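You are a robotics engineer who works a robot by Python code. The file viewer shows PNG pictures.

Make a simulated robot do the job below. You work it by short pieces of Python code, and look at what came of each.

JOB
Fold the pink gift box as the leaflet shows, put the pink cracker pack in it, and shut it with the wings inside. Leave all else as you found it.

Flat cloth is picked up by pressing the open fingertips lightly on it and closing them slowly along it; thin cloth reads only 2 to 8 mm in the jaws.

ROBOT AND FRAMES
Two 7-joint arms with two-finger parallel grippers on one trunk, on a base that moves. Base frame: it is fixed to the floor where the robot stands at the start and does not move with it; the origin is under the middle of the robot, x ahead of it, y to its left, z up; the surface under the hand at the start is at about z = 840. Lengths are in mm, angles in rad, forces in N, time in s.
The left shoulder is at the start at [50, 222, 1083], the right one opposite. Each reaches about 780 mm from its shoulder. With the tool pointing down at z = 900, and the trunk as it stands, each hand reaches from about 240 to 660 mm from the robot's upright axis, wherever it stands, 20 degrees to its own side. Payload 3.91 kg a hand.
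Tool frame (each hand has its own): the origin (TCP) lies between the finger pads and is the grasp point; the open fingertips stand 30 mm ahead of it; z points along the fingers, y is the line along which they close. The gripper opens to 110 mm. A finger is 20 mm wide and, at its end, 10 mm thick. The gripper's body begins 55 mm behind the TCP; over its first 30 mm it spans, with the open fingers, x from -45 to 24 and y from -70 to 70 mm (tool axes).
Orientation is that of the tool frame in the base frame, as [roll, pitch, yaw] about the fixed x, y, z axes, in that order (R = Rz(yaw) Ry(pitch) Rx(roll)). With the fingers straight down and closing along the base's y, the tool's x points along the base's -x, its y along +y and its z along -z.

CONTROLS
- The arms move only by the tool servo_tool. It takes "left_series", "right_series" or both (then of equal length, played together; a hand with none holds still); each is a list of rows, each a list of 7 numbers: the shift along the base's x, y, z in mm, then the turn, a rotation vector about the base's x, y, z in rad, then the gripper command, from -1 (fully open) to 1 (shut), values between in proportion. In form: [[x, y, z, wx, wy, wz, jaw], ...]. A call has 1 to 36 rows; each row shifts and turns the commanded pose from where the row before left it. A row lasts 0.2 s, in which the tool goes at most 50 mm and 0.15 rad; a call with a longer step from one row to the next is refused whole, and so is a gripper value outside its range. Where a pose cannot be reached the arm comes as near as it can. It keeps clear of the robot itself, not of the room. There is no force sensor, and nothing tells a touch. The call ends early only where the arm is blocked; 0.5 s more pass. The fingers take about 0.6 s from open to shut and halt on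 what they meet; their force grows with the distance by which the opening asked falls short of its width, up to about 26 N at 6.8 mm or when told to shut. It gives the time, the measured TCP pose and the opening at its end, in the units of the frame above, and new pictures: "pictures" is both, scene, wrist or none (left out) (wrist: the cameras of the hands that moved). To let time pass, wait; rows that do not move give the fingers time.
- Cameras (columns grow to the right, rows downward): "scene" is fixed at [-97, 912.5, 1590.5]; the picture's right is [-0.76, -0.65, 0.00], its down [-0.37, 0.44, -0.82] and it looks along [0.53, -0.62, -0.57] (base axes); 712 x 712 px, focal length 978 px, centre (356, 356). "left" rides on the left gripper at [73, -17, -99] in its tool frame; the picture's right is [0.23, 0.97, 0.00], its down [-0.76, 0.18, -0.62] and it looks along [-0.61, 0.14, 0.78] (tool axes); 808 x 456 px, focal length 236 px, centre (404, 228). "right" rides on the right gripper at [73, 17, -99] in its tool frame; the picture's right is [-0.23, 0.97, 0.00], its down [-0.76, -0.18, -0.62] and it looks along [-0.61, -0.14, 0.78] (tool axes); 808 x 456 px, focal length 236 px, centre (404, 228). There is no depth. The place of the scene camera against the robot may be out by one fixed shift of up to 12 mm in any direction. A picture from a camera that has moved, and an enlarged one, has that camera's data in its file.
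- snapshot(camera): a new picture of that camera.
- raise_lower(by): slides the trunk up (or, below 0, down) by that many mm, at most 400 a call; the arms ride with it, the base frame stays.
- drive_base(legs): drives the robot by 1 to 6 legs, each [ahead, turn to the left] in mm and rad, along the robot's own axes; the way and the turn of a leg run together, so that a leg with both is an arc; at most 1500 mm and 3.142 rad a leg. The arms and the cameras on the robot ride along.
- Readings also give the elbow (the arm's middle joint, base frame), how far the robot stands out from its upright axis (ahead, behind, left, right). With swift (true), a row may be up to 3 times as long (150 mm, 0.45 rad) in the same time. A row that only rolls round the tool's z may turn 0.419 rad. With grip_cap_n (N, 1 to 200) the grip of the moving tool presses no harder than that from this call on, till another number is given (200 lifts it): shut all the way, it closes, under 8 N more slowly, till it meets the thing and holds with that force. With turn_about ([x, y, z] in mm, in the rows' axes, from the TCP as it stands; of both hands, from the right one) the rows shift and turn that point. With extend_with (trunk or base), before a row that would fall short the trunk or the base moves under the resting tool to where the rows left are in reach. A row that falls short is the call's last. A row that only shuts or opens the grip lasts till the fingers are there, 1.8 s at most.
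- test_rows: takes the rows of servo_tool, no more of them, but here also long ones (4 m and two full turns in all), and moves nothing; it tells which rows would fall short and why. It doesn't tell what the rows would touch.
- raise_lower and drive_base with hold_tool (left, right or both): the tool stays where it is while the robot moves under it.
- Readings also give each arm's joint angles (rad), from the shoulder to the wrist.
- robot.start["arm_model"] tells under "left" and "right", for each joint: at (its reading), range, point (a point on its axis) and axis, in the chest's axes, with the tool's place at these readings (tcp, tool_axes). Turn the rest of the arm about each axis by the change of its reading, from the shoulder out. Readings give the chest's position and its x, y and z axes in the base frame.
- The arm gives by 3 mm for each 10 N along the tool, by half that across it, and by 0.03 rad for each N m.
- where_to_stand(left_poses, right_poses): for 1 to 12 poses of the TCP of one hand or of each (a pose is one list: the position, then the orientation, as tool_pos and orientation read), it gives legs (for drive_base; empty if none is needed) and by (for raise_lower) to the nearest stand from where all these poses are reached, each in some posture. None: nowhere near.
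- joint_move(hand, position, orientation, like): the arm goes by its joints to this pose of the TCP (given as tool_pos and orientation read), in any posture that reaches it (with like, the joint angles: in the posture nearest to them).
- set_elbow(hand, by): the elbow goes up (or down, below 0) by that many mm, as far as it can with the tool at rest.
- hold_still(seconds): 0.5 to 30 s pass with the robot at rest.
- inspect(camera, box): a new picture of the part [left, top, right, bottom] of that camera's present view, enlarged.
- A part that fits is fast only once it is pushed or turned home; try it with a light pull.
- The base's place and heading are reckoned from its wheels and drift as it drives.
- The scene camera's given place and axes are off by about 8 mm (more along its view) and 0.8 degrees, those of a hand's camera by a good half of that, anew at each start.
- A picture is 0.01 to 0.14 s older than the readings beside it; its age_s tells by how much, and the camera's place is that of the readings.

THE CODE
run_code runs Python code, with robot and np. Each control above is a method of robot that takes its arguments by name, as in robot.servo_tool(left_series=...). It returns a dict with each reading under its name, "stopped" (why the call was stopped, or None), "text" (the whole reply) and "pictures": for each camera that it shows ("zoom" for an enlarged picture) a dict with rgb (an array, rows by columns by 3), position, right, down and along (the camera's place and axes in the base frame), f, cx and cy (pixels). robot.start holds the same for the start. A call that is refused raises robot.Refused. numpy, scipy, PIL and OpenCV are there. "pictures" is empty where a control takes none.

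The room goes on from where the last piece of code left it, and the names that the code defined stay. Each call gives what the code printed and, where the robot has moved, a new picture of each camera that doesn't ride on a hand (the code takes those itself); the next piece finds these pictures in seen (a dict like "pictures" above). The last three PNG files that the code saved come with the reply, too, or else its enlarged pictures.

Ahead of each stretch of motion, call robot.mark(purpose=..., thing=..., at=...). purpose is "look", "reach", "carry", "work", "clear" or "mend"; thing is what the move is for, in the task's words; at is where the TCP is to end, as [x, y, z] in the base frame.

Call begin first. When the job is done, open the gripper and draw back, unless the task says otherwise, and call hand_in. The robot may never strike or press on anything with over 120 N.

Request:
begin()

```text
The code runs in /workdir/runs/start0.
t: 0.0
left_tool_pos: [325.9, 316.0, 1045.6]
left_orientation: [-3.14, 0.0, 3.141]
left_opening: 110.1
left_joint angles: [-0.162, 2.035, 0.49, 2.087, -1.025, 1.59, -2.466]
left_elbow: [91.9, 485.8, 1221.6]
right_tool_pos: [468.0, -49.5, 1004.1]
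right_orientation: [-3.141, 0.001, -3.141]
right_opening: 109.9
right_joint angles: [1.618, 0.298, -1.267, 1.449, -1.564, 1.89, -1.983]
right_elbow: [338.8, -290.1, 1102.4]
trunk travel left (down, up): [-325.0, 157.0]
robot x, y, heading: [3.8, -0.4, -0.001]
stands out: [512.0, 293.0, 558.0, 360.0]
chest position: [-0.1, 0.7, 1082.8]
chest axes: [[1.0, 0.0, 0.0], [0.0, 1.0, 0.0], [0.0, 0.0, 1.0]]
at 0 s; pictures: scene
```

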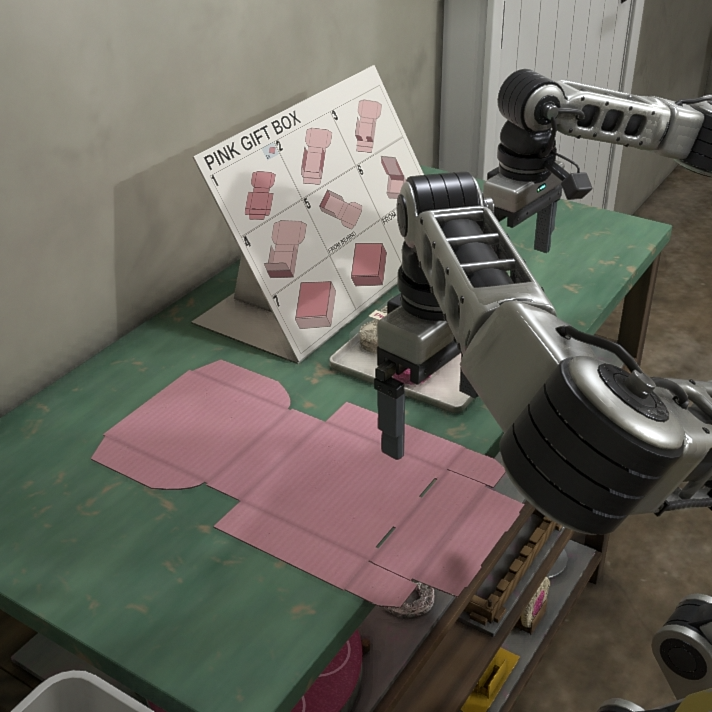

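```python
from PIL import Image
import json
print(robot.start.keys())
print(robot.start['text'])
print(json.dumps(robot.start['arm_model'],default=lambda o:o.tolist()))
def save(p,n):
    Image.fromarray(np.asarray(p['rgb']).astype('uint8')).save(n)
r=robot.inspect(camera='scene',box=[190,55,430,365]); print(r['text']); save(r['pictures']['zoom'],'z1.png')
print({k:v for k,v in r['pictures']['zoom'].items() if k!='rgb'})
for c in ('left','right'):
    r=robot.snapshot(camera=c); save(r['pictures'][c],c+'.png'); print({k:v for k,v in r['pictures'][c].items() if k!='rgb'})
```

```text
dict_keys(['stopped', 'text', 't', 'left_tool_pos', 'left_orientation', 'left_opening', 'left_joint angles', 'left_elbow', 'right_tool_pos', 'right_orientation', 'right_opening', 'right_joint angles', 'right_elbow', 'trunk travel left (down, up)', 'robot x, y, heading', 'stands out', 'chest position', 'chest axes', 'pictures', 'arm_model'])
t: 0.0
left_tool_pos: [325.9, 316.0, 1045.6]
left_orientation: [-3.14, 0.0, 3.141]
left_opening: 110.1
left_joint angles: [-0.162, 2.035, 0.49, 2.087, -1.025, 1.59, -2.466]
left_elbow: [91.9, 485.8, 1221.6]
right_tool_pos: [468.0, -49.5, 1004.1]
right_orientation: [-3.141, 0.001, -3.141]
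right_opening: 109.9
right_joint angles: [1.618, 0.298, -1.267, 1.449, -1.564, 1.89, -1.983]
right_elbow: [338.8, -290.1, 1102.4]
trunk travel left (down, up): [-325.0, 157.0]
robot x, y, heading: [3.8, -0.4, -0.001]
stands out: [512.0, 293.0, 558.0, 360.0]
chest position: [-0.1, 0.7, 1082.8]
chest axes: [[1.0, 0.0, 0.0], [0.0, 1.0, 0.0], [0.0, 0.0, 1.0]]
{"left": {"at": [-0.16249, 2.03505, 0.49044, 2.08759, -1.02503, 1.58965, -2.4658], "range": [[-1.15192, 2.96706], [-0.40143, 2.56563], [-2.56563, 2.56563], [0.03491, 2.51327], [-2.86234, 2.86234], [-2.00713, 2.00713], [-3.00197, 3.00197]], "point": [[50.0, 157.8, 0.0], [50.0, 222.2, 0.0], [56.5, 302.1, 39.4], [90.3, 484.1, 136.9], [172.8, 440.0, 149.1], [325.6, 317.6, 152.8], [325.6, 317.6, 97.8]], "axis": [[0.0, -1.0, 0.0], [0.9868, 0.0, -0.1618], [-0.0724, -0.8942, -0.4418], [0.3372, 0.395, -0.8546], [-0.7803, 0.6251, -0.019], [0.6252, 0.7804, 0.0], [-0.0001, 0.0, 1.0]], "slides": [false, false, false, false, false, false, false], "tcp": [325.6, 317.6, -37.2], "tool_axes": [[-1.0, -0.0003, -0.0001], [-0.0003, 1.0, 0.0], [0.0001, 0.0, -1.0]]}, "right": {"at": [1.61757, 0.29897, -1.26763, 1.44915, -1.56382, 1.89072, -1.98357], "range": [[-1.15192, 2.96706], [-0.40143, 2.56563], [-2.56563, 2.56563], [0.03491, 2.51327], [-2.86234, 2.86234], [-2.00713, 2.00713], [-3.00197, 3.00197]], "point": [[50.0, -157.8, 0.0], [50.0, -222.2, 0.0], [135.2, -248.5, 4.0], [339.4, -291.7, 19.5], [392.8, -219.6, 48.6], [467.4, -49.3, 110.2], [467.4, -49.3, 55.2]], "axis": [[0.0, -1.0, 0.0], [0.0467, 0.0, -0.9989], [0.9546, -0.2945, 0.0447], [-0.1324, -0.2853, 0.9492], [0.3807, 0.8696, 0.3145], [-0.9161, 0.401, 0.0001], [-0.0001, 0.0, -1.0]], "slides": [false, false, false, false, false, false, false], "tcp": [467.3, -49.3, -79.8], "tool_axes":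 [[-1.0, -0.0002, 0.0001], [-0.0002, 1.0, 0.0], [-0.0001, 0.0, -1.0]]}}
2.30 times; it has an f, cx and cy of its own
{'position': array([ -97. ,  912.5, 1590.5]), 'right': array([-0.7601, -0.6498,  0.    ]), 'down': array([-0.373 ,  0.4363, -0.8188]), 'along': array([ 0.5321, -0.6224, -0.574 ]), 'f': 2246.5, 'cx': 461.7, 'cy': 691.3, 'age_s': 0.103}
{'position': array([ 251.9,  300.2, 1142.9]), 'right': array([-2.276e-01,  9.738e-01,  1.000e-04]), 'down': array([0.7608, 0.1778, 0.6241]), 'along': array([ 0.6077,  0.1422, -0.7813]), 'f': 235.8, 'cx': 404.0, 'cy': 228.0, 'age_s': 0.106}
{'position': array([ 393.6,  -32.1, 1103.1]), 'right': array([ 0.2252,  0.9743, -0.0019]), 'down': array([ 0.7625, -0.1751,  0.6229]), 'along': array([ 0.6065, -0.1418, -0.7823]), 'f': 235.8, 'cx': 404.0, 'cy': 228.0, 'age_s': 0.097}
at 0 s; pictures: z1.png, left.png, right.png
```

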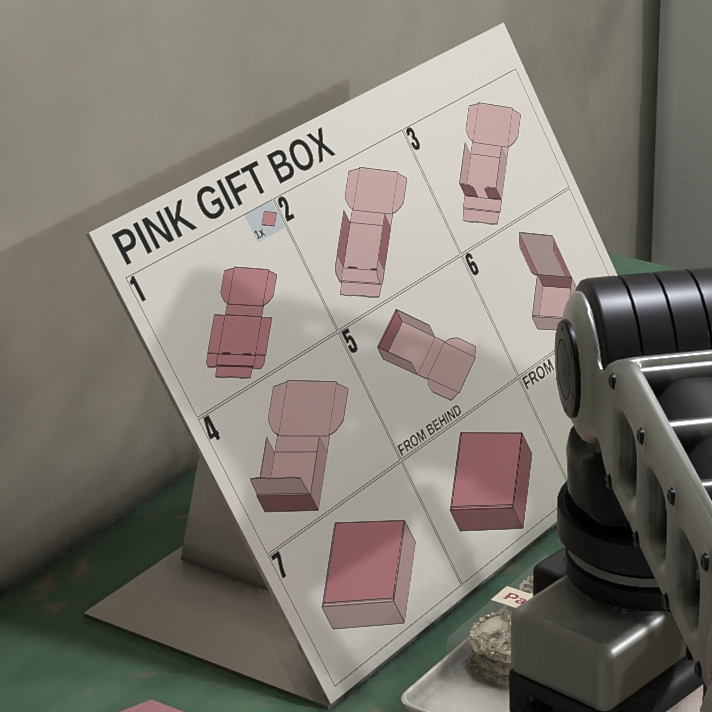

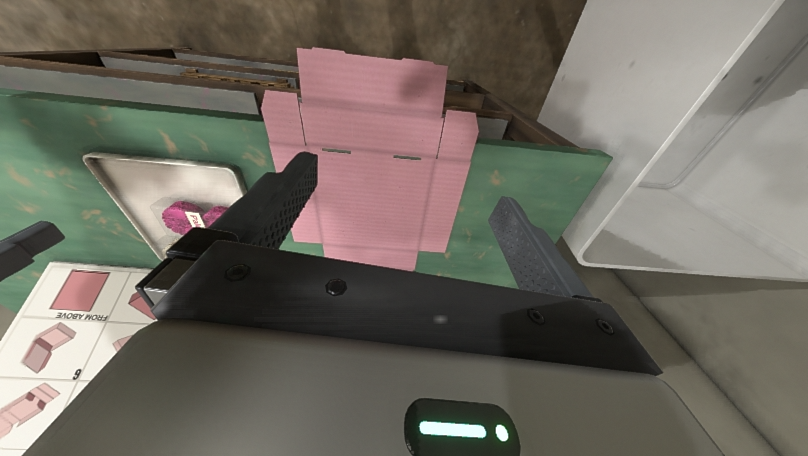

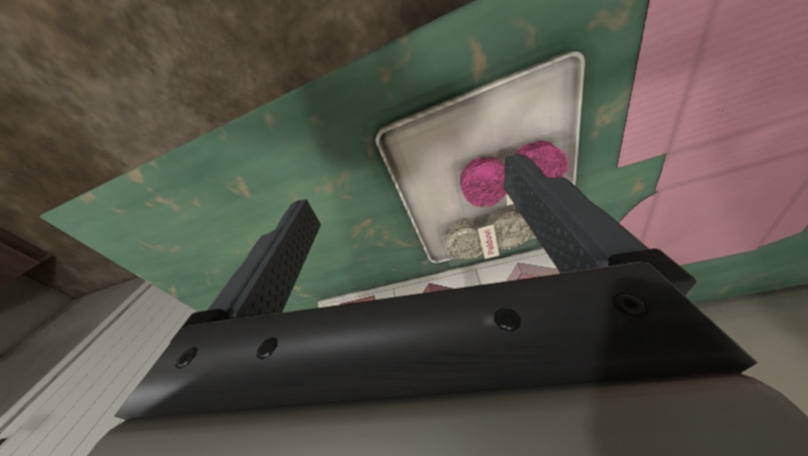

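```python
def zoom(cam,box,n):
    r=robot.inspect(camera=cam,box=box); p=r['pictures']['zoom']; save(p,n); return p
zoom('scene',[225,115,345,235],'z1.png')
zoom('scene',[300,85,420,205],'z2.png')
zoom('scene',[255,180,375,300],'z3.png')
```

```text
at 0 s; pictures: z1.png, z2.png, z3.png
```

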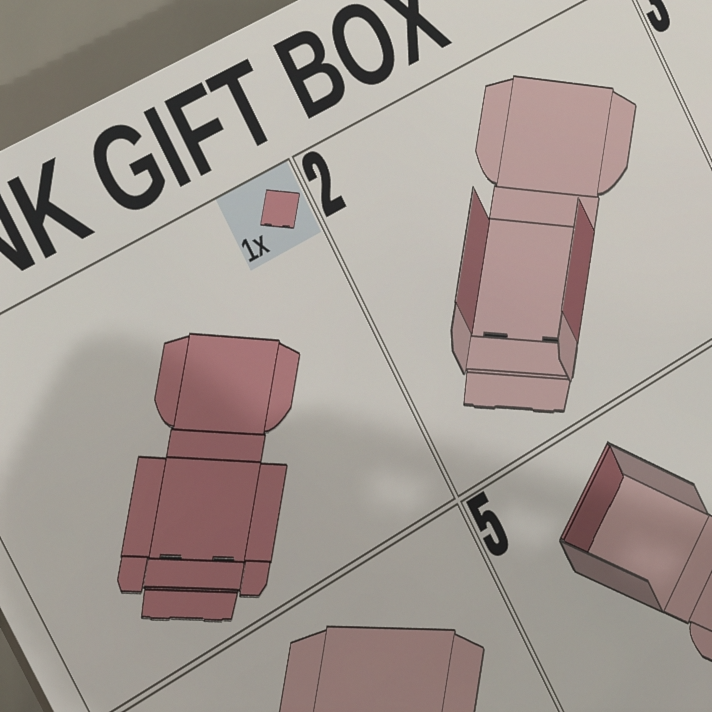

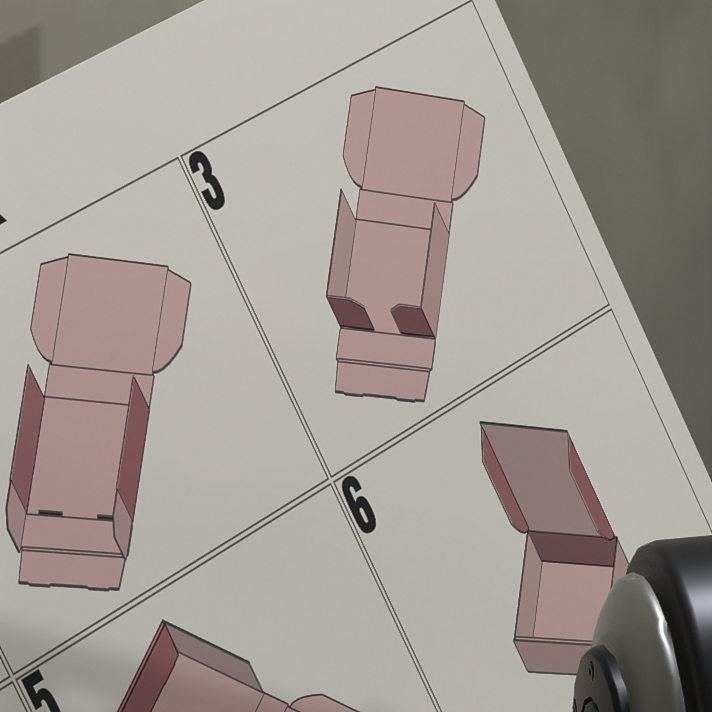

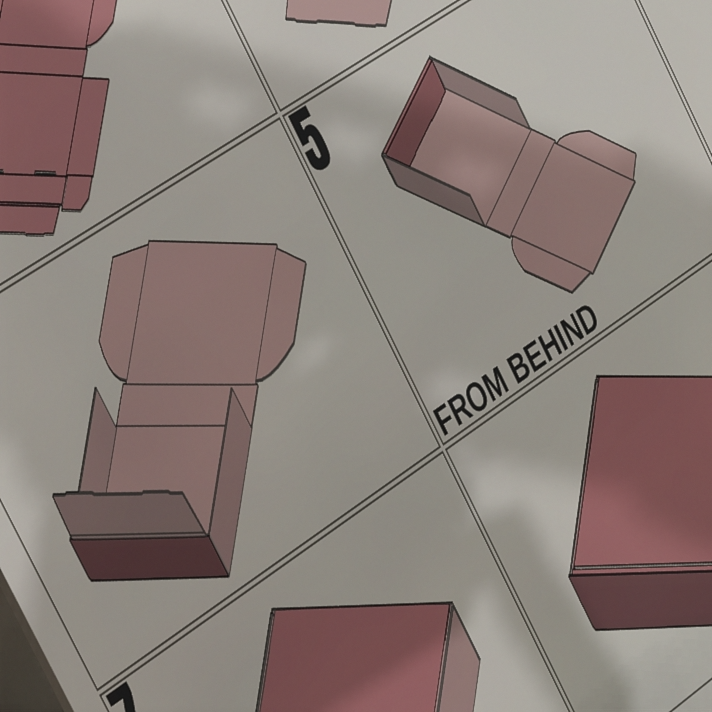

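```python
pS=zoom('scene',[80,340,540,640],'z1.png')
pL=zoom('left',[230,30,510,290],'z2.png')
pL2=zoom('left',[0,240,180,456],'z3.png')
for p in (pS,pL,pL2): print(p['rgb'].shape,{k:v for k,v in p.items() if k!='rgb'})
```

```text
(712, 712, 3) {'position': array([ -97. ,  912.5, 1590.5]), 'right': array([-0.7601, -0.6498,  0.    ]), 'down': array([-0.373 ,  0.4363, -0.8188]), 'along': array([ 0.5321, -0.6224, -0.574 ]), 'f': 1513.9, 'cx': 427.2, 'cy': 161.0, 'age_s': 0.103}
(456, 808, 3) {'position': array([ 251.9,  300.2, 1142.9]), 'right': array([-2.276e-01,  9.738e-01,  1.000e-04]), 'down': array([0.7608, 0.1778, 0.6241]), 'along': array([ 0.6077,  0.1422, -0.7813]), 'f': 413.5, 'cx': 463.6, 'cy': 347.3, 'age_s': 0.106}
(456, 808, 3) {'position': array([ 251.9,  300.2, 1142.9]), 'right': array([-2.276e-01,  9.738e-01,  1.000e-04]), 'down': array([0.7608, 0.1778, 0.6241]), 'along': array([ 0.6077,  0.1422, -0.7813]), 'f': 497.7, 'cx': 852.9, 'cy': -25.3, 'age_s': 0.106}
at 0 s; pictures: z1.png, z2.png, z3.png
```

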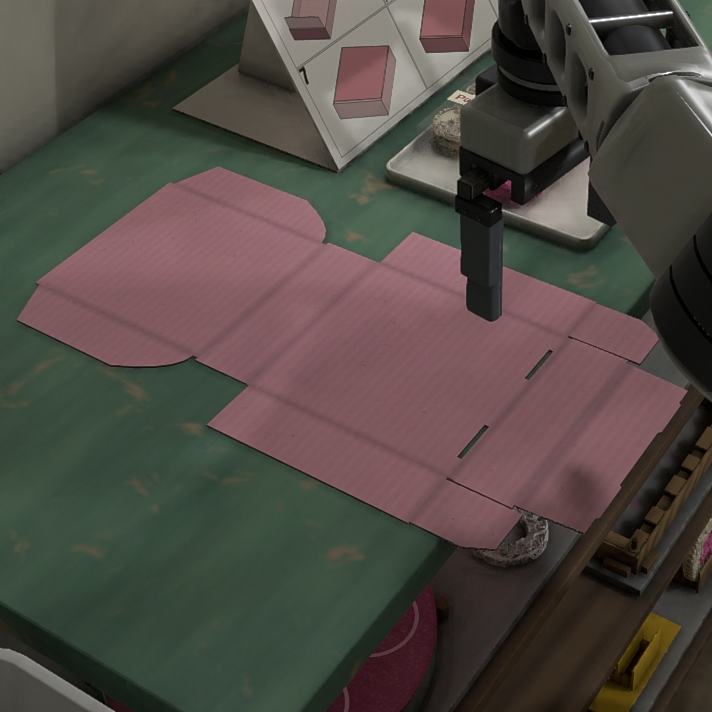

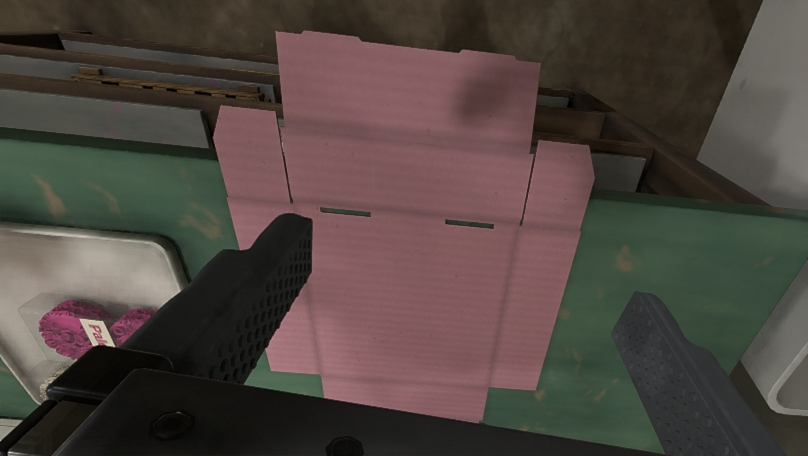

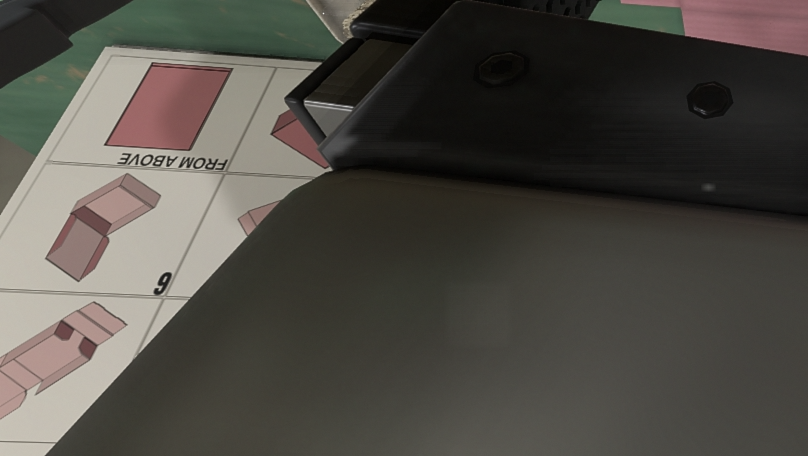

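```python
def ray(p,u,v):
    d=np.array(p['along'])+np.array(p['right'])*(u-p['cx'])/p['f']+np.array(p['down'])*(v-p['cy'])/p['f']
    return np.array(p['position'],float),d/np.linalg.norm(d)
def bp(p,u,v,z=842):
    o,d=ray(p,u,v); return o+d*(z-o[2])/d[2]
def proj(p,X):
    X=np.asarray(X,float)-p['position']; 
    a=X@p['along']; return np.stack([p['cx']+p['f']*(X@p['right'])/a,p['cy']+p['f']*(X@p['down'])/a],-1)
def tri(obs):
    A=np.zeros((3,3));b=np.zeros(3)
    for p,u,v in obs:
        o,d=ray(p,u,v); M=np.eye(3)-np.outer(d,d); A+=M;b+=M@o
    X=np.linalg.solve(A,b)
    res=[np.linalg.norm(np.cross(X-ray(p,u,v)[0],ray(p,u,v)[1])) for p,u,v in obs]
    return X.round(1),np.round(res,1)
np.set_printoptions(suppress=True,precision=3,linewidth=160)
S={'lidfarL':(37,285),'lidfarR':(171,183),'wingLfar':(17,320),'wingRfar':(219,167),'lidnearL':(194,357),'lidnearR':(326,243),'baseBL':(247,384),'baseBR':(381,262),'sideLback':(208,426),'sideRback':(414,233),'baseFL':(447,479),'baseFR':(569,337),'sideLfront':(411,523),'sideRfront':(596,302),'earLtipin':(521,513),'earLtipout':(499,548),'earRtipin':(640,364),'earRtipout':(657,340),'innerL':(584,532),'slotL1':(459,457),'slotL2':(487,426),'slotR1':(527,378),'slotR2':(551,350)}
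for k,(u,v) in S.items(): print(k,bp(pS,u,v).round(1))
L={'baseFL':(521,225),'baseFR':(291,202),'sideLfront':(581,230),'sideRfront':(228,196),'sideLback':(537,390),'sideRback':(271,371),'baseBL':(489,387),'baseBR':(322,374),'earLtipin':(538,141),'earLtipout':(587,145),'earRtipin':(275,111),'earRtipout':(221,105),'innerL':(541,63),'innerR':(276,31),'slotL1':(493,225),'slotL2':(445,221),'slotR1':(371,214),'slotR2':(320,209),'tabR1':(304,30),'tabR2':(358,37),'tabL1':(463,50),'tabL2':(515,56)}
print()
for k,(u,v) in L.items(): print(k,bp(pL,u,v).round(1), tri([(pS,*S[k]),(pL,u,v)]) if k in S else '')
for n,(u,v) in {'edge1':(0,128),'edge2':(213,149),'edge3':(593,191),'edge4':(800,210)}.items(): print(n,bp(pL,u,v,840))
for n,(u,v) in {'edge1':(455,545),'edge2':(300,712),'edge3':(650,290)}.items(): print(n,bp(pS,u,v,840))
a=zoom('left',[280,35,400,175],'z1.png')
b=zoom('left',[380,45,500,185],'z2.png')
c=zoom('right',[420,110,600,280],'z3.png')
```

```text
lidfarL [717.3 423.1 842. ]
lidfarR [740.2 266.  842. ]
wingLfar [695.6 458.3 842. ]
wingRfar [726.6 223.6 842. ]
lidnearL [564.4 399.8 842. ]
lidnearR [584.1 240.3 842. ]
baseBL [514.7 394.4 842. ]
baseBR [534.6 229.7 842. ]
sideLback [504.9 440.9 842. ]
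sideRback [539.2 184.7 842. ]
baseFL [348.3 371.4 842. ]
baseFR [370. 205. 842.]
sideLfront [341.6 415.5 842. ]
sideRfront [377.9 159.4 842. ]
earLtipin [293.  362.9 842. ]
earLtipout [285.9 394.9 842. ]
earRtipin [313.7 195.3 842. ]
earRtipout [318.8 165.5 842. ]
innerL [252.7 349.4 842. ]
slotL1 [354.9 350.9 842. ]
slotL2 [358.8 316.  842. ]
slotR1 [366.9 260.  842. ]
slotR2 [371.6 225.  842. ]

baseFL [361.3 370.2 842. ] (array([356.4, 369.1, 839.2]), array([5.7, 5.7]))
baseFR [382.8 201.9 842. ] (array([380. , 198.9, 835.6]), array([5.4, 5.4]))
sideLfront [354.7 415.8 842. ] (array([349.1, 414.3, 840.5]), array([5.9, 5.9]))
sideRfront [388.7 157.8 842. ] (array([386.1, 154.7, 837.1]), array([4.7, 4.7]))
sideLback [523.  440.2 842. ] (array([513.1, 438.2, 842.8]), array([6.9, 6.9]))
sideRback [557.5 178.6 842. ] (array([543. , 184. , 847.3]), array([6.5, 6.5]))
baseBL [530.  391.6 842. ] (array([522.5, 391. , 841.6]), array([5.8, 5.8]))
baseBR [550.3 227.2 842. ] (array([537. , 230.4, 847.6]), array([5.6, 5.6]))
earLtipin [303.4 363.2 842. ] (array([299.3, 361.9, 839.4]), array([4.8, 4.8]))
earLtipout [298.3 396.  842. ] (array([293.1, 394.3, 839.8]), array([5.8, 5.8]))
earRtipin [325.1 193.5 842. ] (array([323.1, 188.2, 832.7]), array([4.6, 4.6]))
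earRtipout [329.4 160.3 842. ] (array([330.6, 151.2, 826. ]), array([3.4, 3.4]))
innerL [262.3 350.5 842. ] (array([258.3, 348.9, 839.3]), array([4.5, 4.5]))
innerR [282.7 196.1 842. ] 
slotL1 [366.1 349.7 842. ] (array([362. , 348.7, 839.4]), array([4.9, 4.9]))
slotL2 [371.3 313.8 842. ] (array([367.1, 312.7, 838.4]), array([5.4, 5.4]))
slotR1 [378.5 259.4 842. ] (array([373.8, 258.1, 840.2]), array([5.2, 5.2]))
slotR2 [383.3 222.6 842. ] (array([380.1, 220.5, 837.2]), array([5., 5.]))
tabR1 [278.6 211.8 842. ] 
tabR2 [274.8 242.4 842. ] 
tabL1 [266.8 303.4 842. ] 
tabL2 [262.6 334.2 842. ] 
edge1 [376.988  15.958 840.   ]
edge2 [358.631 150.738 840.   ]
edge3 [326.018 413.279 840.   ]
edge4 [303.97  568.455 840.   ]
edge1 [309.633 409.728 840.   ]
edge2 [299.079 560.486 840.   ]
edge3 [355.854 118.769 840.   ]
at 0 s; pictures: z1.png, z2.png, z3.png
```

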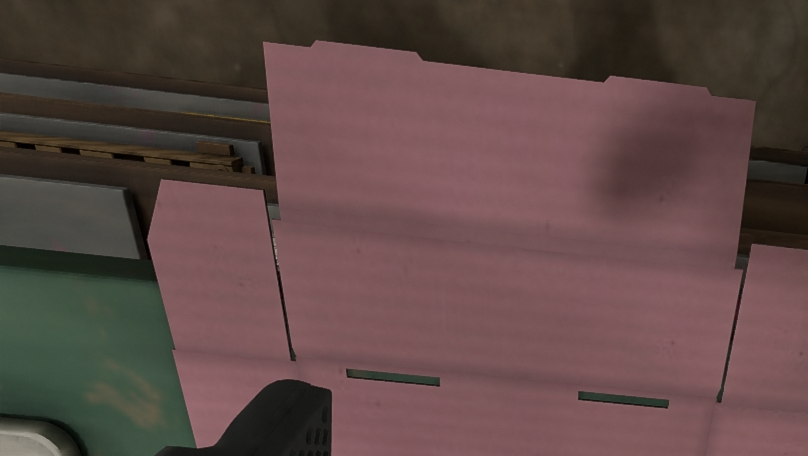

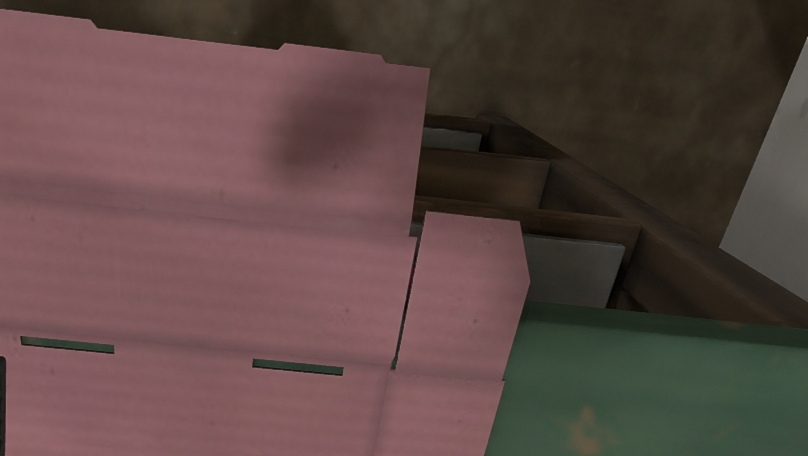

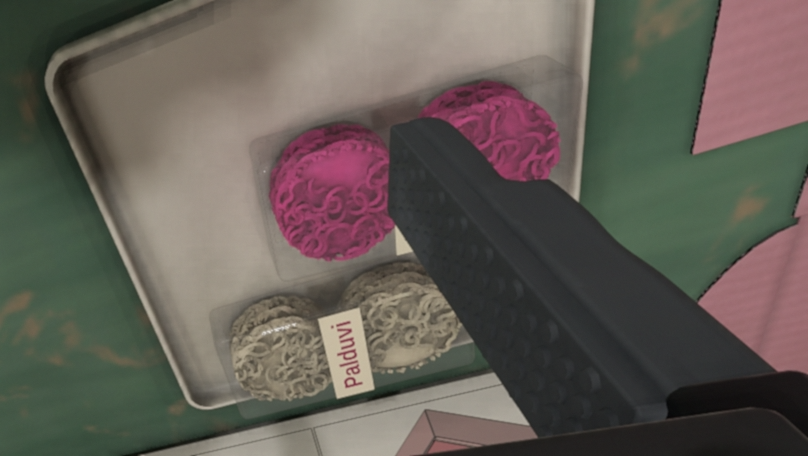

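```python
zr=zoom('scene',[470,60,640,260],'z1.png')
zl=zoom('scene',[330,220,570,470],'z2.png')
zb=zoom('scene',[380,450,712,712],'z3.png')
print(bp(zr,300,660,974),bp(zr,300,660,1000))
from scipy.spatial.transform import Rotation as Rot
AM=robot.start['arm_model']
def fk(hand,q,chest=np.array([0,0,1082.8]),Rc=np.eye(3)):
    m=AM[hand]; R=np.eye(3); t=np.zeros(3); pts=[];axs=[]
    for i in range(7):
        a=np.array(m['axis'][i]);a=a/np.linalg.norm(a); p=np.array(m['point'][i])
        pts.append(R@p+t); axs.append(R@a)
        Ri=Rot.from_rotvec(a*(q[i]-m['at'][i])).as_matrix()
        t=R@(p-Ri@p)+t; R=R@Ri
    P=R@np.array(m['tcp'])+t; T=R@np.array(m['tool_axes']).T
    return Rc@P+chest,Rc@T,np.array(pts)@Rc.T+chest,np.array(axs)@Rc.T
for h in ('left','right'):
    P,T,pts,axs=fk(h,np.zeros(7)); print(h,P,T,pts,axs,sep='\n')
```

```text
[ 456.073 -103.684  974.   ] [ 432.748  -60.828 1000.   ]
left
[ 49.874 222.184 307.224]
[[-1.  0. -0.]
 [ 0.  1. -0.]
 [ 0. -0. -1.]]
[[  50.     157.8   1082.8  ]
 [  50.     222.2   1082.8  ]
 [  50.037  222.13   993.477]
 [  69.986  222.163  785.211]
 [  49.883  222.188  693.038]
 [  49.886  222.185  497.224]
 [  49.89   222.187  442.224]]
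[[ 0. -1.  0.]
 [ 1.  0. -0.]
 [ 0.  0.  1.]
 [ 0. -1.  0.]
 [ 0. -0.  1.]
 [ 0. -1. -0.]
 [ 0.  0.  1.]]
right
[  49.826 -222.092  307.159]
[[-1. -0.  0.]
 [-0.  1.  0.]
 [-0.  0. -1.]]
[[  50.    -157.8   1082.8  ]
 [  50.    -222.2   1082.8  ]
 [  50.012 -222.211  993.543]
 [  69.92  -222.193  785.198]
 [  49.916 -222.165  693.021]
 [  49.91  -222.109  497.159]
 [  49.909 -222.101  442.159]]
[[ 0. -1.  0.]
 [-1.  0.  0.]
 [ 0.  0. -1.]
 [-0. -1. -0.]
 [-0.  0. -1.]
 [-0. -1. -0.]
 [ 0.  0. -1.]]
at 0 s; pictures: z1.png, z2.png, z3.png
```

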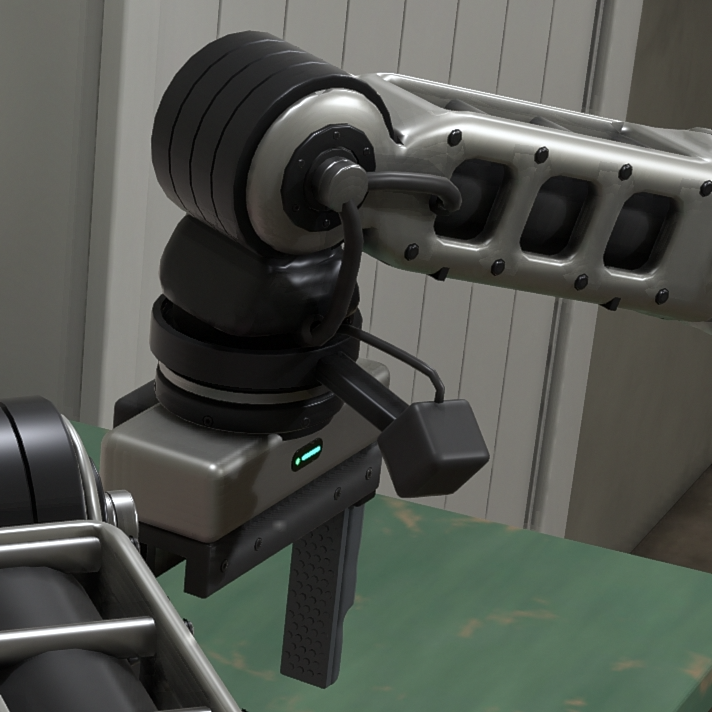

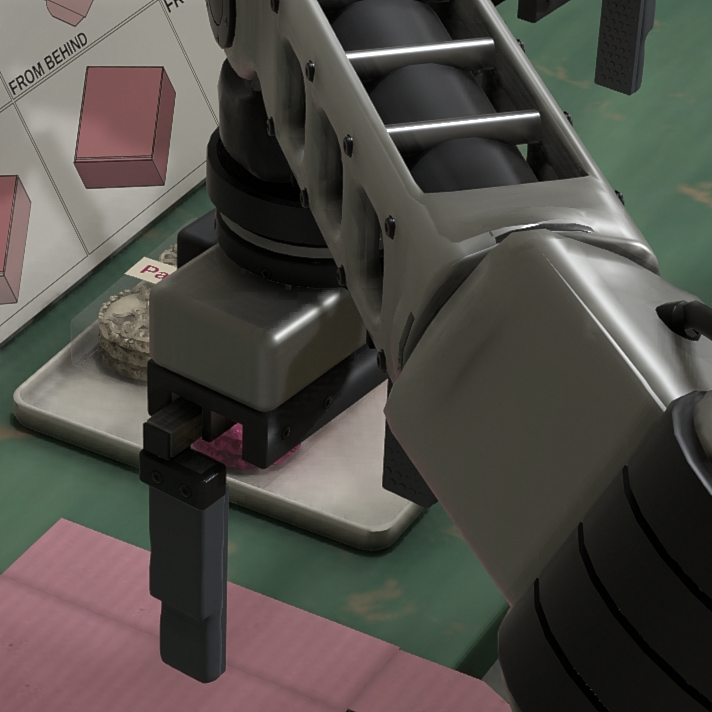

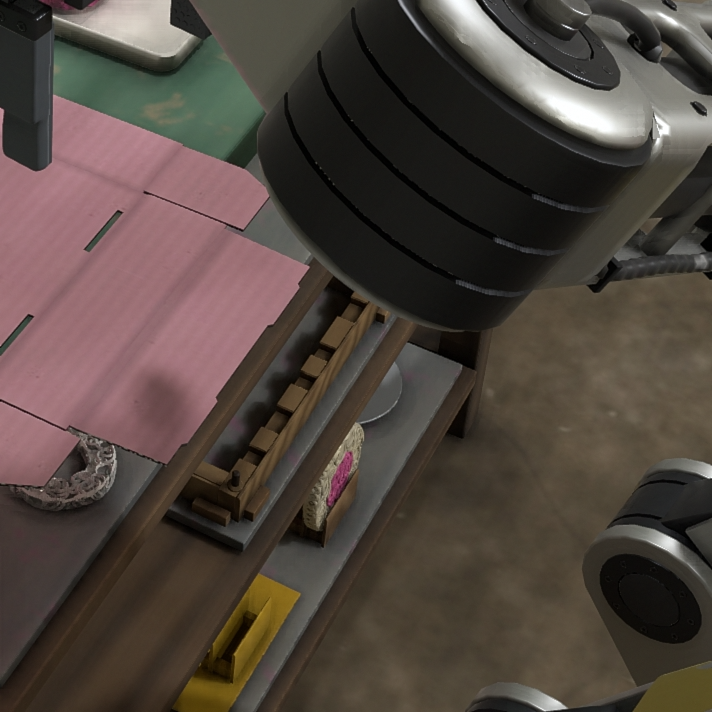

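```python
S0=robot.snapshot(camera='scene')['pictures']['scene']; L0=robot.snapshot(camera='left')['pictures']['left']; R0=robot.snapshot(camera='right')['pictures']['right']
print('bin',tri([(S0,65,673),(L0,580,262)]))
for z in (700,800,900,950): print(z,[bp(L0,u,v,z).round() for u,v in ((580,262),(780,0),(807,275),(585,0),(540,115))],bp(S0,65,673,z).round(),bp(S0,150,711,z).round(),bp(S0,10,711,z).round())
print('top edge',[bp(L0,u,0,z).round() for z in (0,300) for u in (0,200,300,350,404,500,580)])
print('leaflet',bp(S0,298,361,840),bp(S0,193,322,840),bp(L0,50,262,840))
print('table corner',bp(L0,610,155,840),bp(R0,42,216,840))
print('tray',[bp(R0,u,v,850).round() for u,v in ((378,133),(583,53),(430,262))])
zoom('left',[500,0,808,300],'z1.png'); zoom('scene',[0,560,300,712],'z2.png')
```

```text
bin (array([466.6, 660.6, 860.2]), array([7.2, 7.2]))
700 [array([603., 873., 700.]), array([ 95., 787., 700.]), array([ 502., 1542.,  700.]), array([155., 530., 700.]), array([298., 554., 700.])] [579. 607. 700.] [472. 578. 700.] [583. 673. 700.]
800 [array([524., 744., 800.]), array([130., 677., 800.]), array([ 445., 1262.,  800.]), array([177., 478., 800.]), array([287., 497., 800.])] [503. 642. 800.] [408. 616. 800.] [507. 700. 800.]
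900 [array([444., 615., 900.]), array([166., 567., 900.]), array([389., 981., 900.]), array([199., 426., 900.]), array([277., 439., 900.])] [427. 676. 900.] [344. 653. 900.] [431. 727. 900.]
950 [array([405., 550., 950.]), array([184., 512., 950.]), array([361., 841., 950.]), array([210., 400., 950.]), array([272., 411., 950.])] [389. 693. 950.] [312. 672. 950.] [392. 740. 950.]
top edge [array([  468., -1101.,     0.]), array([ 309., -420.,    0.]), array([229., -79.,   0.]), array([189.,  92.,   0.]), array([146., 276.,   0.]), array([ 70., 603.,   0.]), array([  6., 876.,   0.]), array([ 411., -733.,  300.]), array([ 294., -231.,  300.]), array([235.,  21., 300.]), array([206., 146., 300.]), array([174., 282., 300.]), array([118., 523., 300.]), array([ 71., 725., 300.])]
leaflet [649.71 157.52 840.  ] [827.113 184.369 840.   ] [ 715.842 -266.692  840.   ]
table corner [305.78  591.743 840.   ] [ 465.603 -560.398  840.   ]
tray [array([461., -76., 850.]), array([437., 116., 850.]), array([664., -54., 850.])]
at 0 s; pictures: z1.png, z2.png
```

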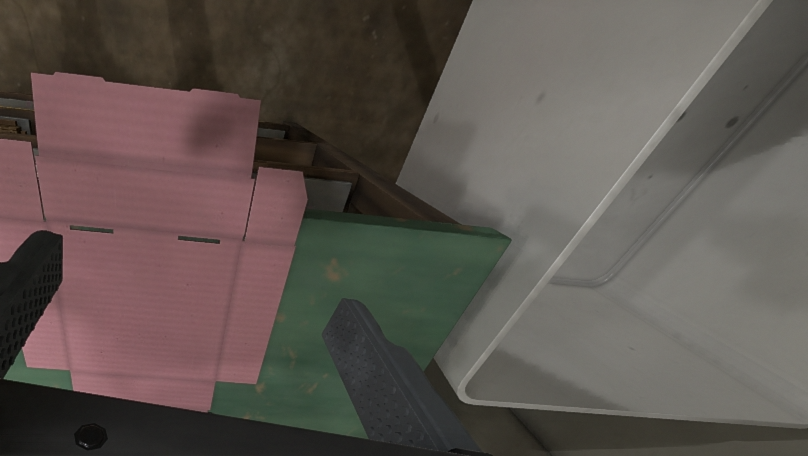

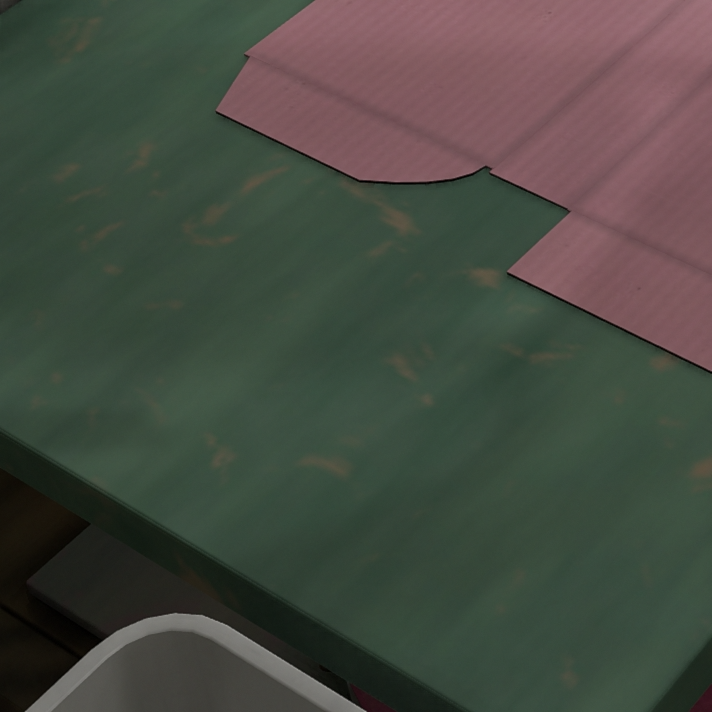

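```python
def unit(a): a=np.asarray(a,float); return a/np.linalg.norm(a)
def frame(z,y):
    z=unit(z); y=np.asarray(y,float); y=unit(y-z*(y@z)); return np.column_stack([np.cross(y,z),y,z])
def Rz(a): return Rot.from_rotvec([0,0,a]).as_matrix()
def Rv(v): return Rot.from_rotvec(v).as_matrix()
LIM={h:np.array(AM[h]['range']) for h in AM}
def ik(h,P,T,q0,chest=np.array([0,0,1082.8]),Rc=np.eye(3),it=60,null=0.0):
    q=np.array(q0,float); lo,hi=LIM[h].T
    for k in range(it):
        p,t,pts,axs=fk(h,q,chest,Rc)
        e=np.r_[(P-p)/200,Rot.from_matrix(T@t.T).as_rotvec()]
        if np.linalg.norm(e)<1e-3 and k>0: break
        J=np.vstack([np.cross(axs,p-pts).T/200,axs.T])
        W=np.ones(7)
        for _ in range(2):
            Jw=J*W; dq=W*(Jw.T@np.linalg.solve(Jw@Jw.T+1e-3*np.eye(6),e))
            bad=((q<=lo+0.021)&(dq<0))|((q>=hi-0.021)&(dq>0))
            if not bad.any(): break
            W[bad]=0
        s=np.abs(dq).max(); 
        if s>0.4: dq*=0.4/s
        q=np.clip(q+dq,lo+0.02,hi-0.02)
    return q,np.linalg.norm(e)
rng=np.random.default_rng(0)
def iks(h,P,T,n=14,**k):
    out=[]
    for i in range(n):
        q0=np.array([rng.uniform(-0.5,1.6),rng.uniform(0,1.6),rng.uniform(-1.3,1.3),rng.uniform(0.8,2),rng.uniform(-2,2),rng.uniform(-1.5,1.5),rng.uniform(-2.5,2.5)])
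        q,e=ik(h,P,T,q0,**k)
        if e<3e-3: out.append(q)
    return out
D2R=np.pi/180
def earpose(s,phi,gam,ut=-42,rt=18,HW=83):
    # s=+1 left, -1 right ; box frame, returns tcp and frame
    r=np.array([0,s*np.cos(phi),np.sin(phi)]); n=np.array([0,-s*np.sin(phi),np.cos(phi)])
    z=-np.cos(gam)*r+np.sin(gam)*np.array([1,0,0]); T=frame(z,-s*n)
    tip=np.array([ut,s*HW,1])+rt*r
    return tip-30*z,T
off=np.array([390,45,840.])
tests=[('left',*earpose(1,0,40*D2R)),('left',*earpose(1,45*D2R,30*D2R)),('left',*earpose(1,115*D2R,10*D2R)),('right',*earpose(-1,0,40*D2R)),('right',*earpose(-1,45*D2R,30*D2R)),('right',*earpose(-1,115*D2R,10*D2R)),
('right',np.array([105,-10,30]),frame([0,.4,-.9],[0,1,0])),('left',np.array([105,10,30]),frame([0,-.4,-.9],[0,1,0]))]
for h,P,T in tests:
    sols=iks(h,P+off,T); print(h,P.round(),len(sols))
    for q in sorted(sols,key=lambda q:fk(h,q)[2][3][2])[::3]: print('   ',q.round(2),fk(h,q)[2][3].round())
th=0.127;O=np.array([371,286,840.])
def toW(P,T): return list(O+Rz(th)@P)+list(Rot.from_matrix(Rz(th)@T).as_euler('xyz'))
r=robot.where_to_stand(left_poses=[toW(P,T) for h,P,T in tests if h=='left'],right_poses=[toW(P,T) for h,P,T in tests if h=='right']); print(r['text'])
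```

```text
left [-61. 124.   1.] 14
    [-0.36 -0.24  0.51  2.2   1.52 -1.44  0.2 ] [-35. 162. 804.]
    [-0.27 -0.37  0.63  2.2  -1.7   1.6  -2.95] [ -9. 125. 807.]
    [-0.53  0.21  0.24  2.2  -1.36  0.95 -2.98] [-80. 289. 823.]
    [-0.59  0.78 -0.05  2.2  -0.68  0.43  2.81] [-52. 431. 896.]
    [ 0.24  1.37 -1.21  2.2  -2.11 -0.59 -1.82] [  76.  510. 1008.]
left [-57. 114.  32.] 0
left [-47.  63.  44.] 5
    [ 1.51  0.39 -1.62  2.1   1.37 -1.99  1.66] [ 332.  316. 1066.]
    [ 1.61  0.38 -1.71  2.1   1.42 -1.89  1.67] [ 334.  314. 1092.]
right [ -61. -124.    1.] 13
    [-0.52  0.01  0.    2.25  1.45 -0.88  0.21] [ -81. -226.  815.]
    [-0.48 -0.38  0.22  2.25  1.31 -1.27  0.12] [ -61. -117.  827.]
    [-0.27  0.82 -0.57  2.25  0.03  0.06  2.  ] [  10. -433.  876.]
    [-0.25  0.85 -0.61  2.25  0.49  0.07  1.56] [  16. -438.  880.]
    [-0.17  0.91 -0.7   2.25  1.08  0.13  1.  ] [  32. -449.  890.]
right [ -57. -114.   32.] 0
right [-47. -63.  44.] 2
    [ 1.52  0.08 -1.62  1.84  1.41 -1.99  1.71] [ 348. -225. 1067.]
right [105 -10  30] 11
    [ 0.79 -0.28 -0.26  1.35  0.42 -1.98  0.59] [ 265. -134.  896.]
    [ 0.86 -0.09 -0.51  1.35  0.74 -1.87  0.78] [ 286. -185.  904.]
    [ 1.08  0.15 -0.93  1.35  1.18 -1.6   0.97] [ 317. -250.  952.]
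    [ 1.94  0.11 -2.29  1.35 -0.63  0.74 -2.42] [ 332. -240. 1177.]
left [105  10  30] 8
    [ 0.83  0.14 -0.47  1.5   0.91 -1.91  0.73] [280. 255. 896.]
    [ 0.93  0.29 -0.69  1.5  -2.01  1.76 -2.31] [290. 296. 922.]
    [ 1.21  0.49 -1.16  1.5   1.48 -1.44  0.92] [307. 345. 993.]
legs: [[0.0, -1.571], [-300.0, 0.0], [0.0, 1.571]]
by: 100.0
at 0 s; pictures: scene
```

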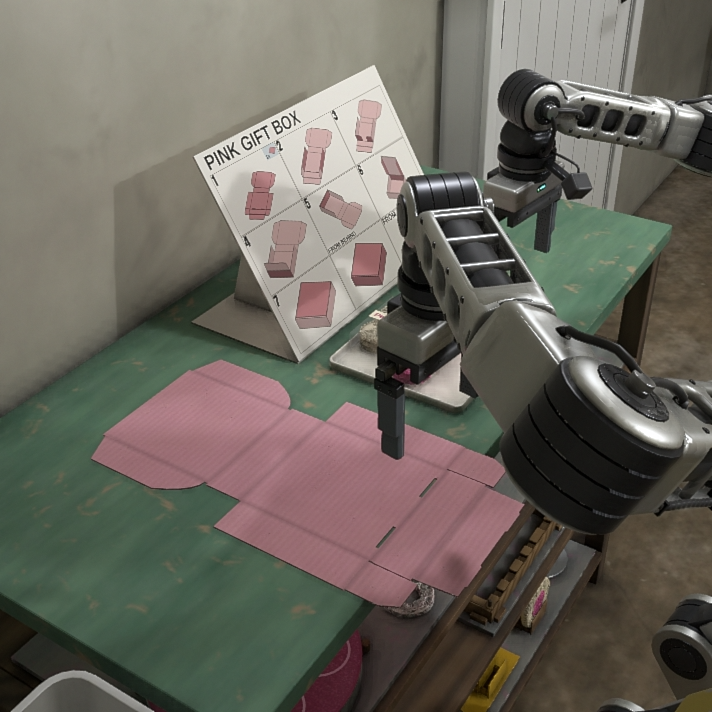

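```python
UA=np.array([20,0,-297.6]); FA=np.array([-20.1,0,-288.0]); TL=190.0
T0=np.diag([-1.,1,-1])
def Ry(a): c,s=np.cos(a),np.sin(a); return np.array([[c,0,s],[0,1,0],[-s,0,c]])
def Rx(a): c,s=np.cos(a),np.sin(a); return np.array([[1,0,0],[0,c,-s],[0,s,c]])
def Rz(a): c,s=np.cos(a),np.sin(a); return np.array([[c,-s,0],[s,c,0],[0,0,1]])
_q4=np.linspace(0.14,2.7,600); _d=np.array([np.linalg.norm(UA+Ry(-a)@FA) for a in _q4])
def wrap(a): return (a+np.pi)%(2*np.pi)-np.pi
PS=np.arange(-10,171,5)*D2R
def aik(h,P,T,zc,branch,psis=PS):
    # robot frame; psi=0 elbow down, 90 elbow out. returns q, elbow, margin for each psi
    s=1 if h=='left' else -1
    S=np.array([50,s*222.2,zc]); W=P-TL*T[:,2]; d=np.linalg.norm(W-S)
    if d>_d[0] or d<_d[-1]: return None
    q4=np.interp(-d,-_d,_q4); w0=UA+Ry(-q4)@FA; a0=unit(w0); b0=unit(UA-a0*(UA@a0)); F0=np.column_stack([a0,b0,np.cross(a0,b0)])
    a=unit(W-S); out=np.array([0,s,0.]); e2=unit(np.cross([0,0,1],a))*s; e1=np.cross(e2,a)*s
    if e1[2]>0: e1=-e1
    Q=[];E=[]
    for ps in psis:
        b=np.cos(ps)*e1+np.sin(ps)*e2; Rs=np.column_stack([a,b,np.cross(a,b)])@F0.T
        # Rs=Ry(-q1) Rx(s q2) Rz(s q3)
        x2=np.arcsin(-Rs[1,2]); y1=np.arctan2(Rs[0,2],Rs[2,2]); z3=np.arctan2(Rs[1,0],Rs[1,1])
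        cands=[(-y1,s*x2,s*z3),(wrap(-y1+np.pi),wrap(s*(np.pi-x2)),wrap(s*z3+np.pi))]
        lo,hi=LIM[h].T
        sh=max(cands,key=lambda c:min(np.minimum(np.array(c)-lo[:3],hi[:3]-np.array(c))))
        Rw=(Rs@Ry(-q4)).T@T@T0
        b6=-branch*np.arccos(np.clip(Rw[2,2],-1,1)); sg=np.sign(b6)
        a5=np.arctan2(sg*Rw[1,2],sg*Rw[0,2]); a7=np.arctan2(sg*Rw[2,1],-sg*Rw[2,0])
        Q.append([*sh,q4,s*a5,-b6,s*a7]); E.append(S+Rs@UA)
    Q=np.array(Q); M=np.minimum(Q-lo,hi-Q).min(1)
    return Q,np.array(E),M
r=aik('left',np.array([325.6,317.6,1045.6]),T0,1082.8,1); i=np.argmin(np.abs(r[0][:,0]+0.162)); print(r[0][i],r[1][i],PS[i]/D2R)
r=aik('right',np.array([467.3,-49.3,1003]),T0,1082.8,1); i=np.argmin(np.abs(r[0][:,0]-1.617)); print(r[0][i],r[1][i],PS[i]/D2R)
FL=np.diag([-1.,-1,1])
def show(name,h,P,T,zc,brs=(1,-1)):
    line=f'{name:14s}{h[0]} '
    for br in brs:
        r=aik(h,P,T,zc,br)
        if r is None: line+=' | out'; continue
        Q,E,M=r; ok=M>0.08
        if not ok.any(): line+=f' | none {M.max():.2f} q4={Q[0,3]:.2f}'.ljust(56); continue
        ps=(PS[ok]/D2R).round().astype(int); segs=np.split(ps,np.where(np.diff(ps)>5)[0]+1)
        i=np.argmax(M-0.2*np.abs(PS-70*D2R))
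        line+=(' | '+','.join(f'{g[0]}..{g[-1]}' for g in segs)+f' @{PS[i]/D2R:.0f} '+str(Q[i,3:].round(1))).ljust(56)
    print(line)
for D,zc in ((390,1200),(430,1200)):
  off=np.array([D,20,840.]); print('D',D,'zc',zc)
  for flip in (np.eye(3),FL):
    print('flip' if flip[0,0]<0 else 'default')
    for s,h in ((1,'left'),(-1,'right')):
        for ph,g in ((0,38),(30,38),(60,30),(90,15),(120,5)):
            P,T=earpose(s,ph*D2R,g*D2R); show(f'wall {ph}',h,P+off,T@flip,zc)
        for e in (45,110):
            P,T=earpose(s,90*D2R,0); Hh=np.array([0,s*83,0]); R=Rz(s*e*D2R); show(f'ear {e}',h,Hh+R@(P-Hh)+off,R@T@flip,zc)
```

```text
[-0.166  2.032  0.496  2.088 -1.027  1.593 -2.464] [  90.638  484.513 1218.838] 105.0
[ 1.644  0.307 -1.306  1.45  -1.534  1.864 -1.983] [ 338.395 -293.626 1109.118] 80.0
D 390 zc 1200
default
wall 0        l  | 10..140 @70 [ 1.8 -0.2  0.6  2.2]                     | -10..65,90..140 @40 [ 1.8  2.2 -0.8 -0.4]            
wall 30       l  | 35..75,85..125 @70 [ 2.2 -2.2  0.2 -2.3]              | -10..90,120..125 @70 [ 2.2  0.9 -0.2  0.8]           
wall 60       l  | 0..70 @65 [ 2.4 -2.7  1.  -1.8]                       | -10..115 @70 [ 2.4  0.4 -0.9  1.4]                   
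wall 90       l  | 40..130 @70 [ 2.2 -2.4  1.6 -1.7]                     | 40..130 @70 [ 2.2  0.8 -1.6  1.5]                    
wall 120      l  | 85..145 @110 [ 1.8 -1.7  1.6 -1.4]                    | 85..145 @110 [ 1.8  1.4 -1.6  1.7]                   
ear 45        l  | 50..140 @90 [ 1.9 -1.9  1.4 -0.9]                     | 50..140 @90 [ 1.9  1.3 -1.4  2.2]                    
ear 110       l  | 45..140 @95 [ 1.7 -1.8  1.3  0.1]                     | none 0.04 q4=1.75                                    
wall 0        r  | -10..135 @70 [1.8 0.2 0.5 1.8]                        | -10..55,75..135 @100 [ 1.8 -2.1 -0.7 -1.9]           
wall 30       r  | 15..60,75..120 @85 [ 2.2  2.4  0.3 -0.4]              | -10..90 @70 [ 2.2 -0.1 -0.2  2. ]                    
wall 60       r  | none 0.06 q4=2.34                                     | -10..120 @70 [ 2.3  0.3 -1.   1.6]                   
wall 90       r  | 45..140 @75 [ 2.1 -2.3  1.6 -1.5]                     | 45..140 @75 [ 2.1  0.8 -1.6  1.6]                    
wall 120      r  | 85..145 @110 [ 1.7 -1.7  1.6 -1.4]                    | 85..145 @110 [ 1.7  1.5 -1.6  1.7]                   
ear 45        r  | 50..140 @95 [ 1.9 -1.8  1.3 -0.8]                     | 50..140 @95 [ 1.9  1.4 -1.3  2.3]                    
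ear 110       r  | 45..140 @95 [ 1.7 -1.7  1.3  0.2]                     | none 0.05 q4=1.66                                    
flip
wall 0        l  | -10..140 @70 [ 1.8 -0.2  0.6 -0.9]                    | 10..65,90..140 @115 [ 1.8 -2.2 -0.8  1.3]            
wall 30       l  | -10..75,85..90,120..125 @70 [ 2.2 -2.2  0.2  0.8]     | 35..125 @70 [ 2.2  0.9 -0.2 -2.3]                    
wall 60       l  | -10..70 @65 [ 2.4 -2.7  1.   1.3]                     | 0..115 @70 [ 2.4  0.4 -0.9 -1.7]                     
wall 90       l  | 40..130 @70 [ 2.2 -2.4  1.6  1.5]                     | 40..130 @70 [ 2.2  0.8 -1.6 -1.7]                    
wall 120      l  | 85..145 @110 [ 1.8 -1.7  1.6  1.7]                    | 85..145 @110 [ 1.8  1.4 -1.6 -1.4]                   
ear 45        l  | 50..140 @90 [ 1.9 -1.9  1.4  2.2]                     | 50..140 @90 [ 1.9  1.3 -1.4 -0.9]                    
ear 110       l  | none 0.04 q4=1.75                                     | 45..140 @95 [ 1.7  1.4 -1.3  0.1]                    
wall 0        r  | -10..135 @70 [ 1.8  0.2  0.5 -1.3]                    | -10..55,75..135 @100 [ 1.8 -2.1 -0.7  1.2]           
wall 30       r  | -10..60,75..90 @80 [2.2 2.5 0.3 2.5]                  | 15..120 @70 [ 2.2 -0.1 -0.2 -1.2]                    
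wall 60       r  | none 0.06 q4=2.34                                     | -10..120 @70 [ 2.3  0.3 -1.  -1.5]                   
wall 90       r  | 45..140 @75 [ 2.1 -2.3  1.6  1.6]                     | 45..140 @75 [ 2.1  0.8 -1.6 -1.5]                    
wall 120      r  | 85..145 @110 [ 1.7 -1.7  1.6  1.7]                    | 85..145 @110 [ 1.7  1.5 -1.6 -1.4]                   
ear 45        r  | 50..140 @95 [ 1.9 -1.8  1.3  2.3]                     | 50..140 @95 [ 1.9  1.4 -1.3 -0.8]                    
ear 110       r  | none 0.05 q4=1.66                                     | 45..140 @95 [ 1.7  1.4 -1.3  0.2]                    
D 430 zc 1200
default
wall 0        l  | 20..140 @70 [ 1.7 -0.1  0.5  2.2]                     | -10..60,90..140 @35 [ 1.7  2.1 -0.8 -0.3]            
wall 30       l  | 25..75,90..125 @70 [ 2.1 -2.2  0.2 -2.3]              | -10..90,110..125 @70 [ 2.1  1.  -0.2  0.9]           
wall 60       l  | 0..90 @70 [ 2.2 -2.6  0.9 -1.8]                       | -10..120 @70 [ 2.2  0.5 -0.9  1.4]                   
wall 90       l  | 35..135 @75 [ 2.1 -2.3  1.5 -1.7]                     | 35..135 @75 [ 2.1  0.8 -1.5  1.4]                    
wall 120      l  | 85..140 @115 [ 1.7 -1.7  1.5 -1.6]                    | 85..140 @115 [ 1.7  1.5 -1.5  1.6]                   
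ear 45        l  | 45..140 @95 [ 1.8 -1.8  1.3 -1. ]                     | 45..140 @95 [ 1.8  1.4 -1.3  2.1]                    
ear 110       l  | 40..140 @100 [ 1.6 -1.7  1.3  0. ]                    | 40..50 @45 [ 1.6  0.8 -1.9  2.9]                     
wall 0        r  | 10..135 @70 [1.7 0.2 0.5 1.9]                         | -10..50,75..135 @100 [ 1.7 -2.1 -0.7 -1.9]           
wall 30       r  | 10..65,80..120 @55 [ 2.1 -2.4  0.3 -2.1]              | -10..90,115..120 @70 [ 2.1  0.1 -0.2  1.8]           
wall 60       r  | 15..80 @70 [ 2.2 -2.7  1.  -1.6]                      | -10..120 @70 [ 2.2  0.4 -1.   1.5]                   
wall 90       r  | 35..140 @80 [ 2.  -2.2  1.5 -1.6]                     | 35..140 @80 [ 2.   0.9 -1.5  1.5]                    
wall 120      r  | 85..145 @110 [ 1.5 -1.7  1.6 -1.6]                    | 85..145 @110 [ 1.5  1.5 -1.6  1.6]                   
ear 45        r  | 45..140 @95 [ 1.7 -1.7  1.3 -1. ]                     | 45..140 @95 [ 1.7  1.4 -1.3  2.2]                    
ear 110       r  | 40..140 @95 [ 1.5 -1.7  1.3  0. ]                     | 40..45 @40 [ 1.5  0.7 -1.9  2.9]                     
flip
wall 0        l  | -10..140 @70 [ 1.7 -0.1  0.5 -1. ]                    | 20..60,90..140 @115 [ 1.7 -2.1 -0.8  1.4]            
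wall 30       l  | -10..75,90..90,110..125 @70 [ 2.1 -2.2  0.2  0.9]     | 25..125 @70 [ 2.1  1.  -0.2 -2.3]                    
wall 60       l  | -5..90 @70 [ 2.2 -2.6  0.9  1.4]                      | 0..120 @70 [ 2.2  0.5 -0.9 -1.8]                     
wall 90       l  | 35..135 @75 [ 2.1 -2.3  1.5  1.4]                     | 35..135 @75 [ 2.1  0.8 -1.5 -1.7]                    
wall 120      l  | 85..140 @115 [ 1.7 -1.7  1.5  1.6]                    | 85..140 @115 [ 1.7  1.5 -1.5 -1.6]                   
ear 45        l  | 45..140 @95 [ 1.8 -1.8  1.3  2.1]                     | 45..140 @95 [ 1.8  1.4 -1.3 -1. ]                    
ear 110       l  | 40..50 @45 [ 1.6 -2.3  1.9  2.9]                      | 40..140 @100 [ 1.6  1.5 -1.3  0. ]                   
wall 0        r  | -10..135 @70 [ 1.7  0.2  0.5 -1.3]                    | 10..50,75..135 @100 [ 1.7 -2.1 -0.7  1.3]            
wall 30       r  | -10..65,80..90,115..120 @55 [ 2.1 -2.4  0.3  1. ]     | 10..120 @70 [ 2.1  0.1 -0.2 -1.4]                    
wall 60       r  | 15..80 @70 [ 2.2 -2.7  1.   1.5]                      | -10..120 @70 [ 2.2  0.4 -1.  -1.6]                   
wall 90       r  | 35..140 @80 [ 2.  -2.2  1.5  1.5]                     | 35..140 @80 [ 2.   0.9 -1.5 -1.6]                    
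wall 120      r  | 85..145 @110 [ 1.5 -1.7  1.6  1.6]                    | 85..145 @110 [ 1.5  1.5 -1.6 -1.6]                   
ear 45        r  | 45..140 @95 [ 1.7 -1.7  1.3  2.2]                     | 45..140 @95 [ 1.7  1.4 -1.3 -1. ]                    
ear 110       r  | 40..45 @40 [ 1.5 -2.4  1.9  2.9]                      | 40..140 @95 [ 1.5  1.4 -1.3  0. ]
at 0 s; pictures: none, as the robot has not moved
```

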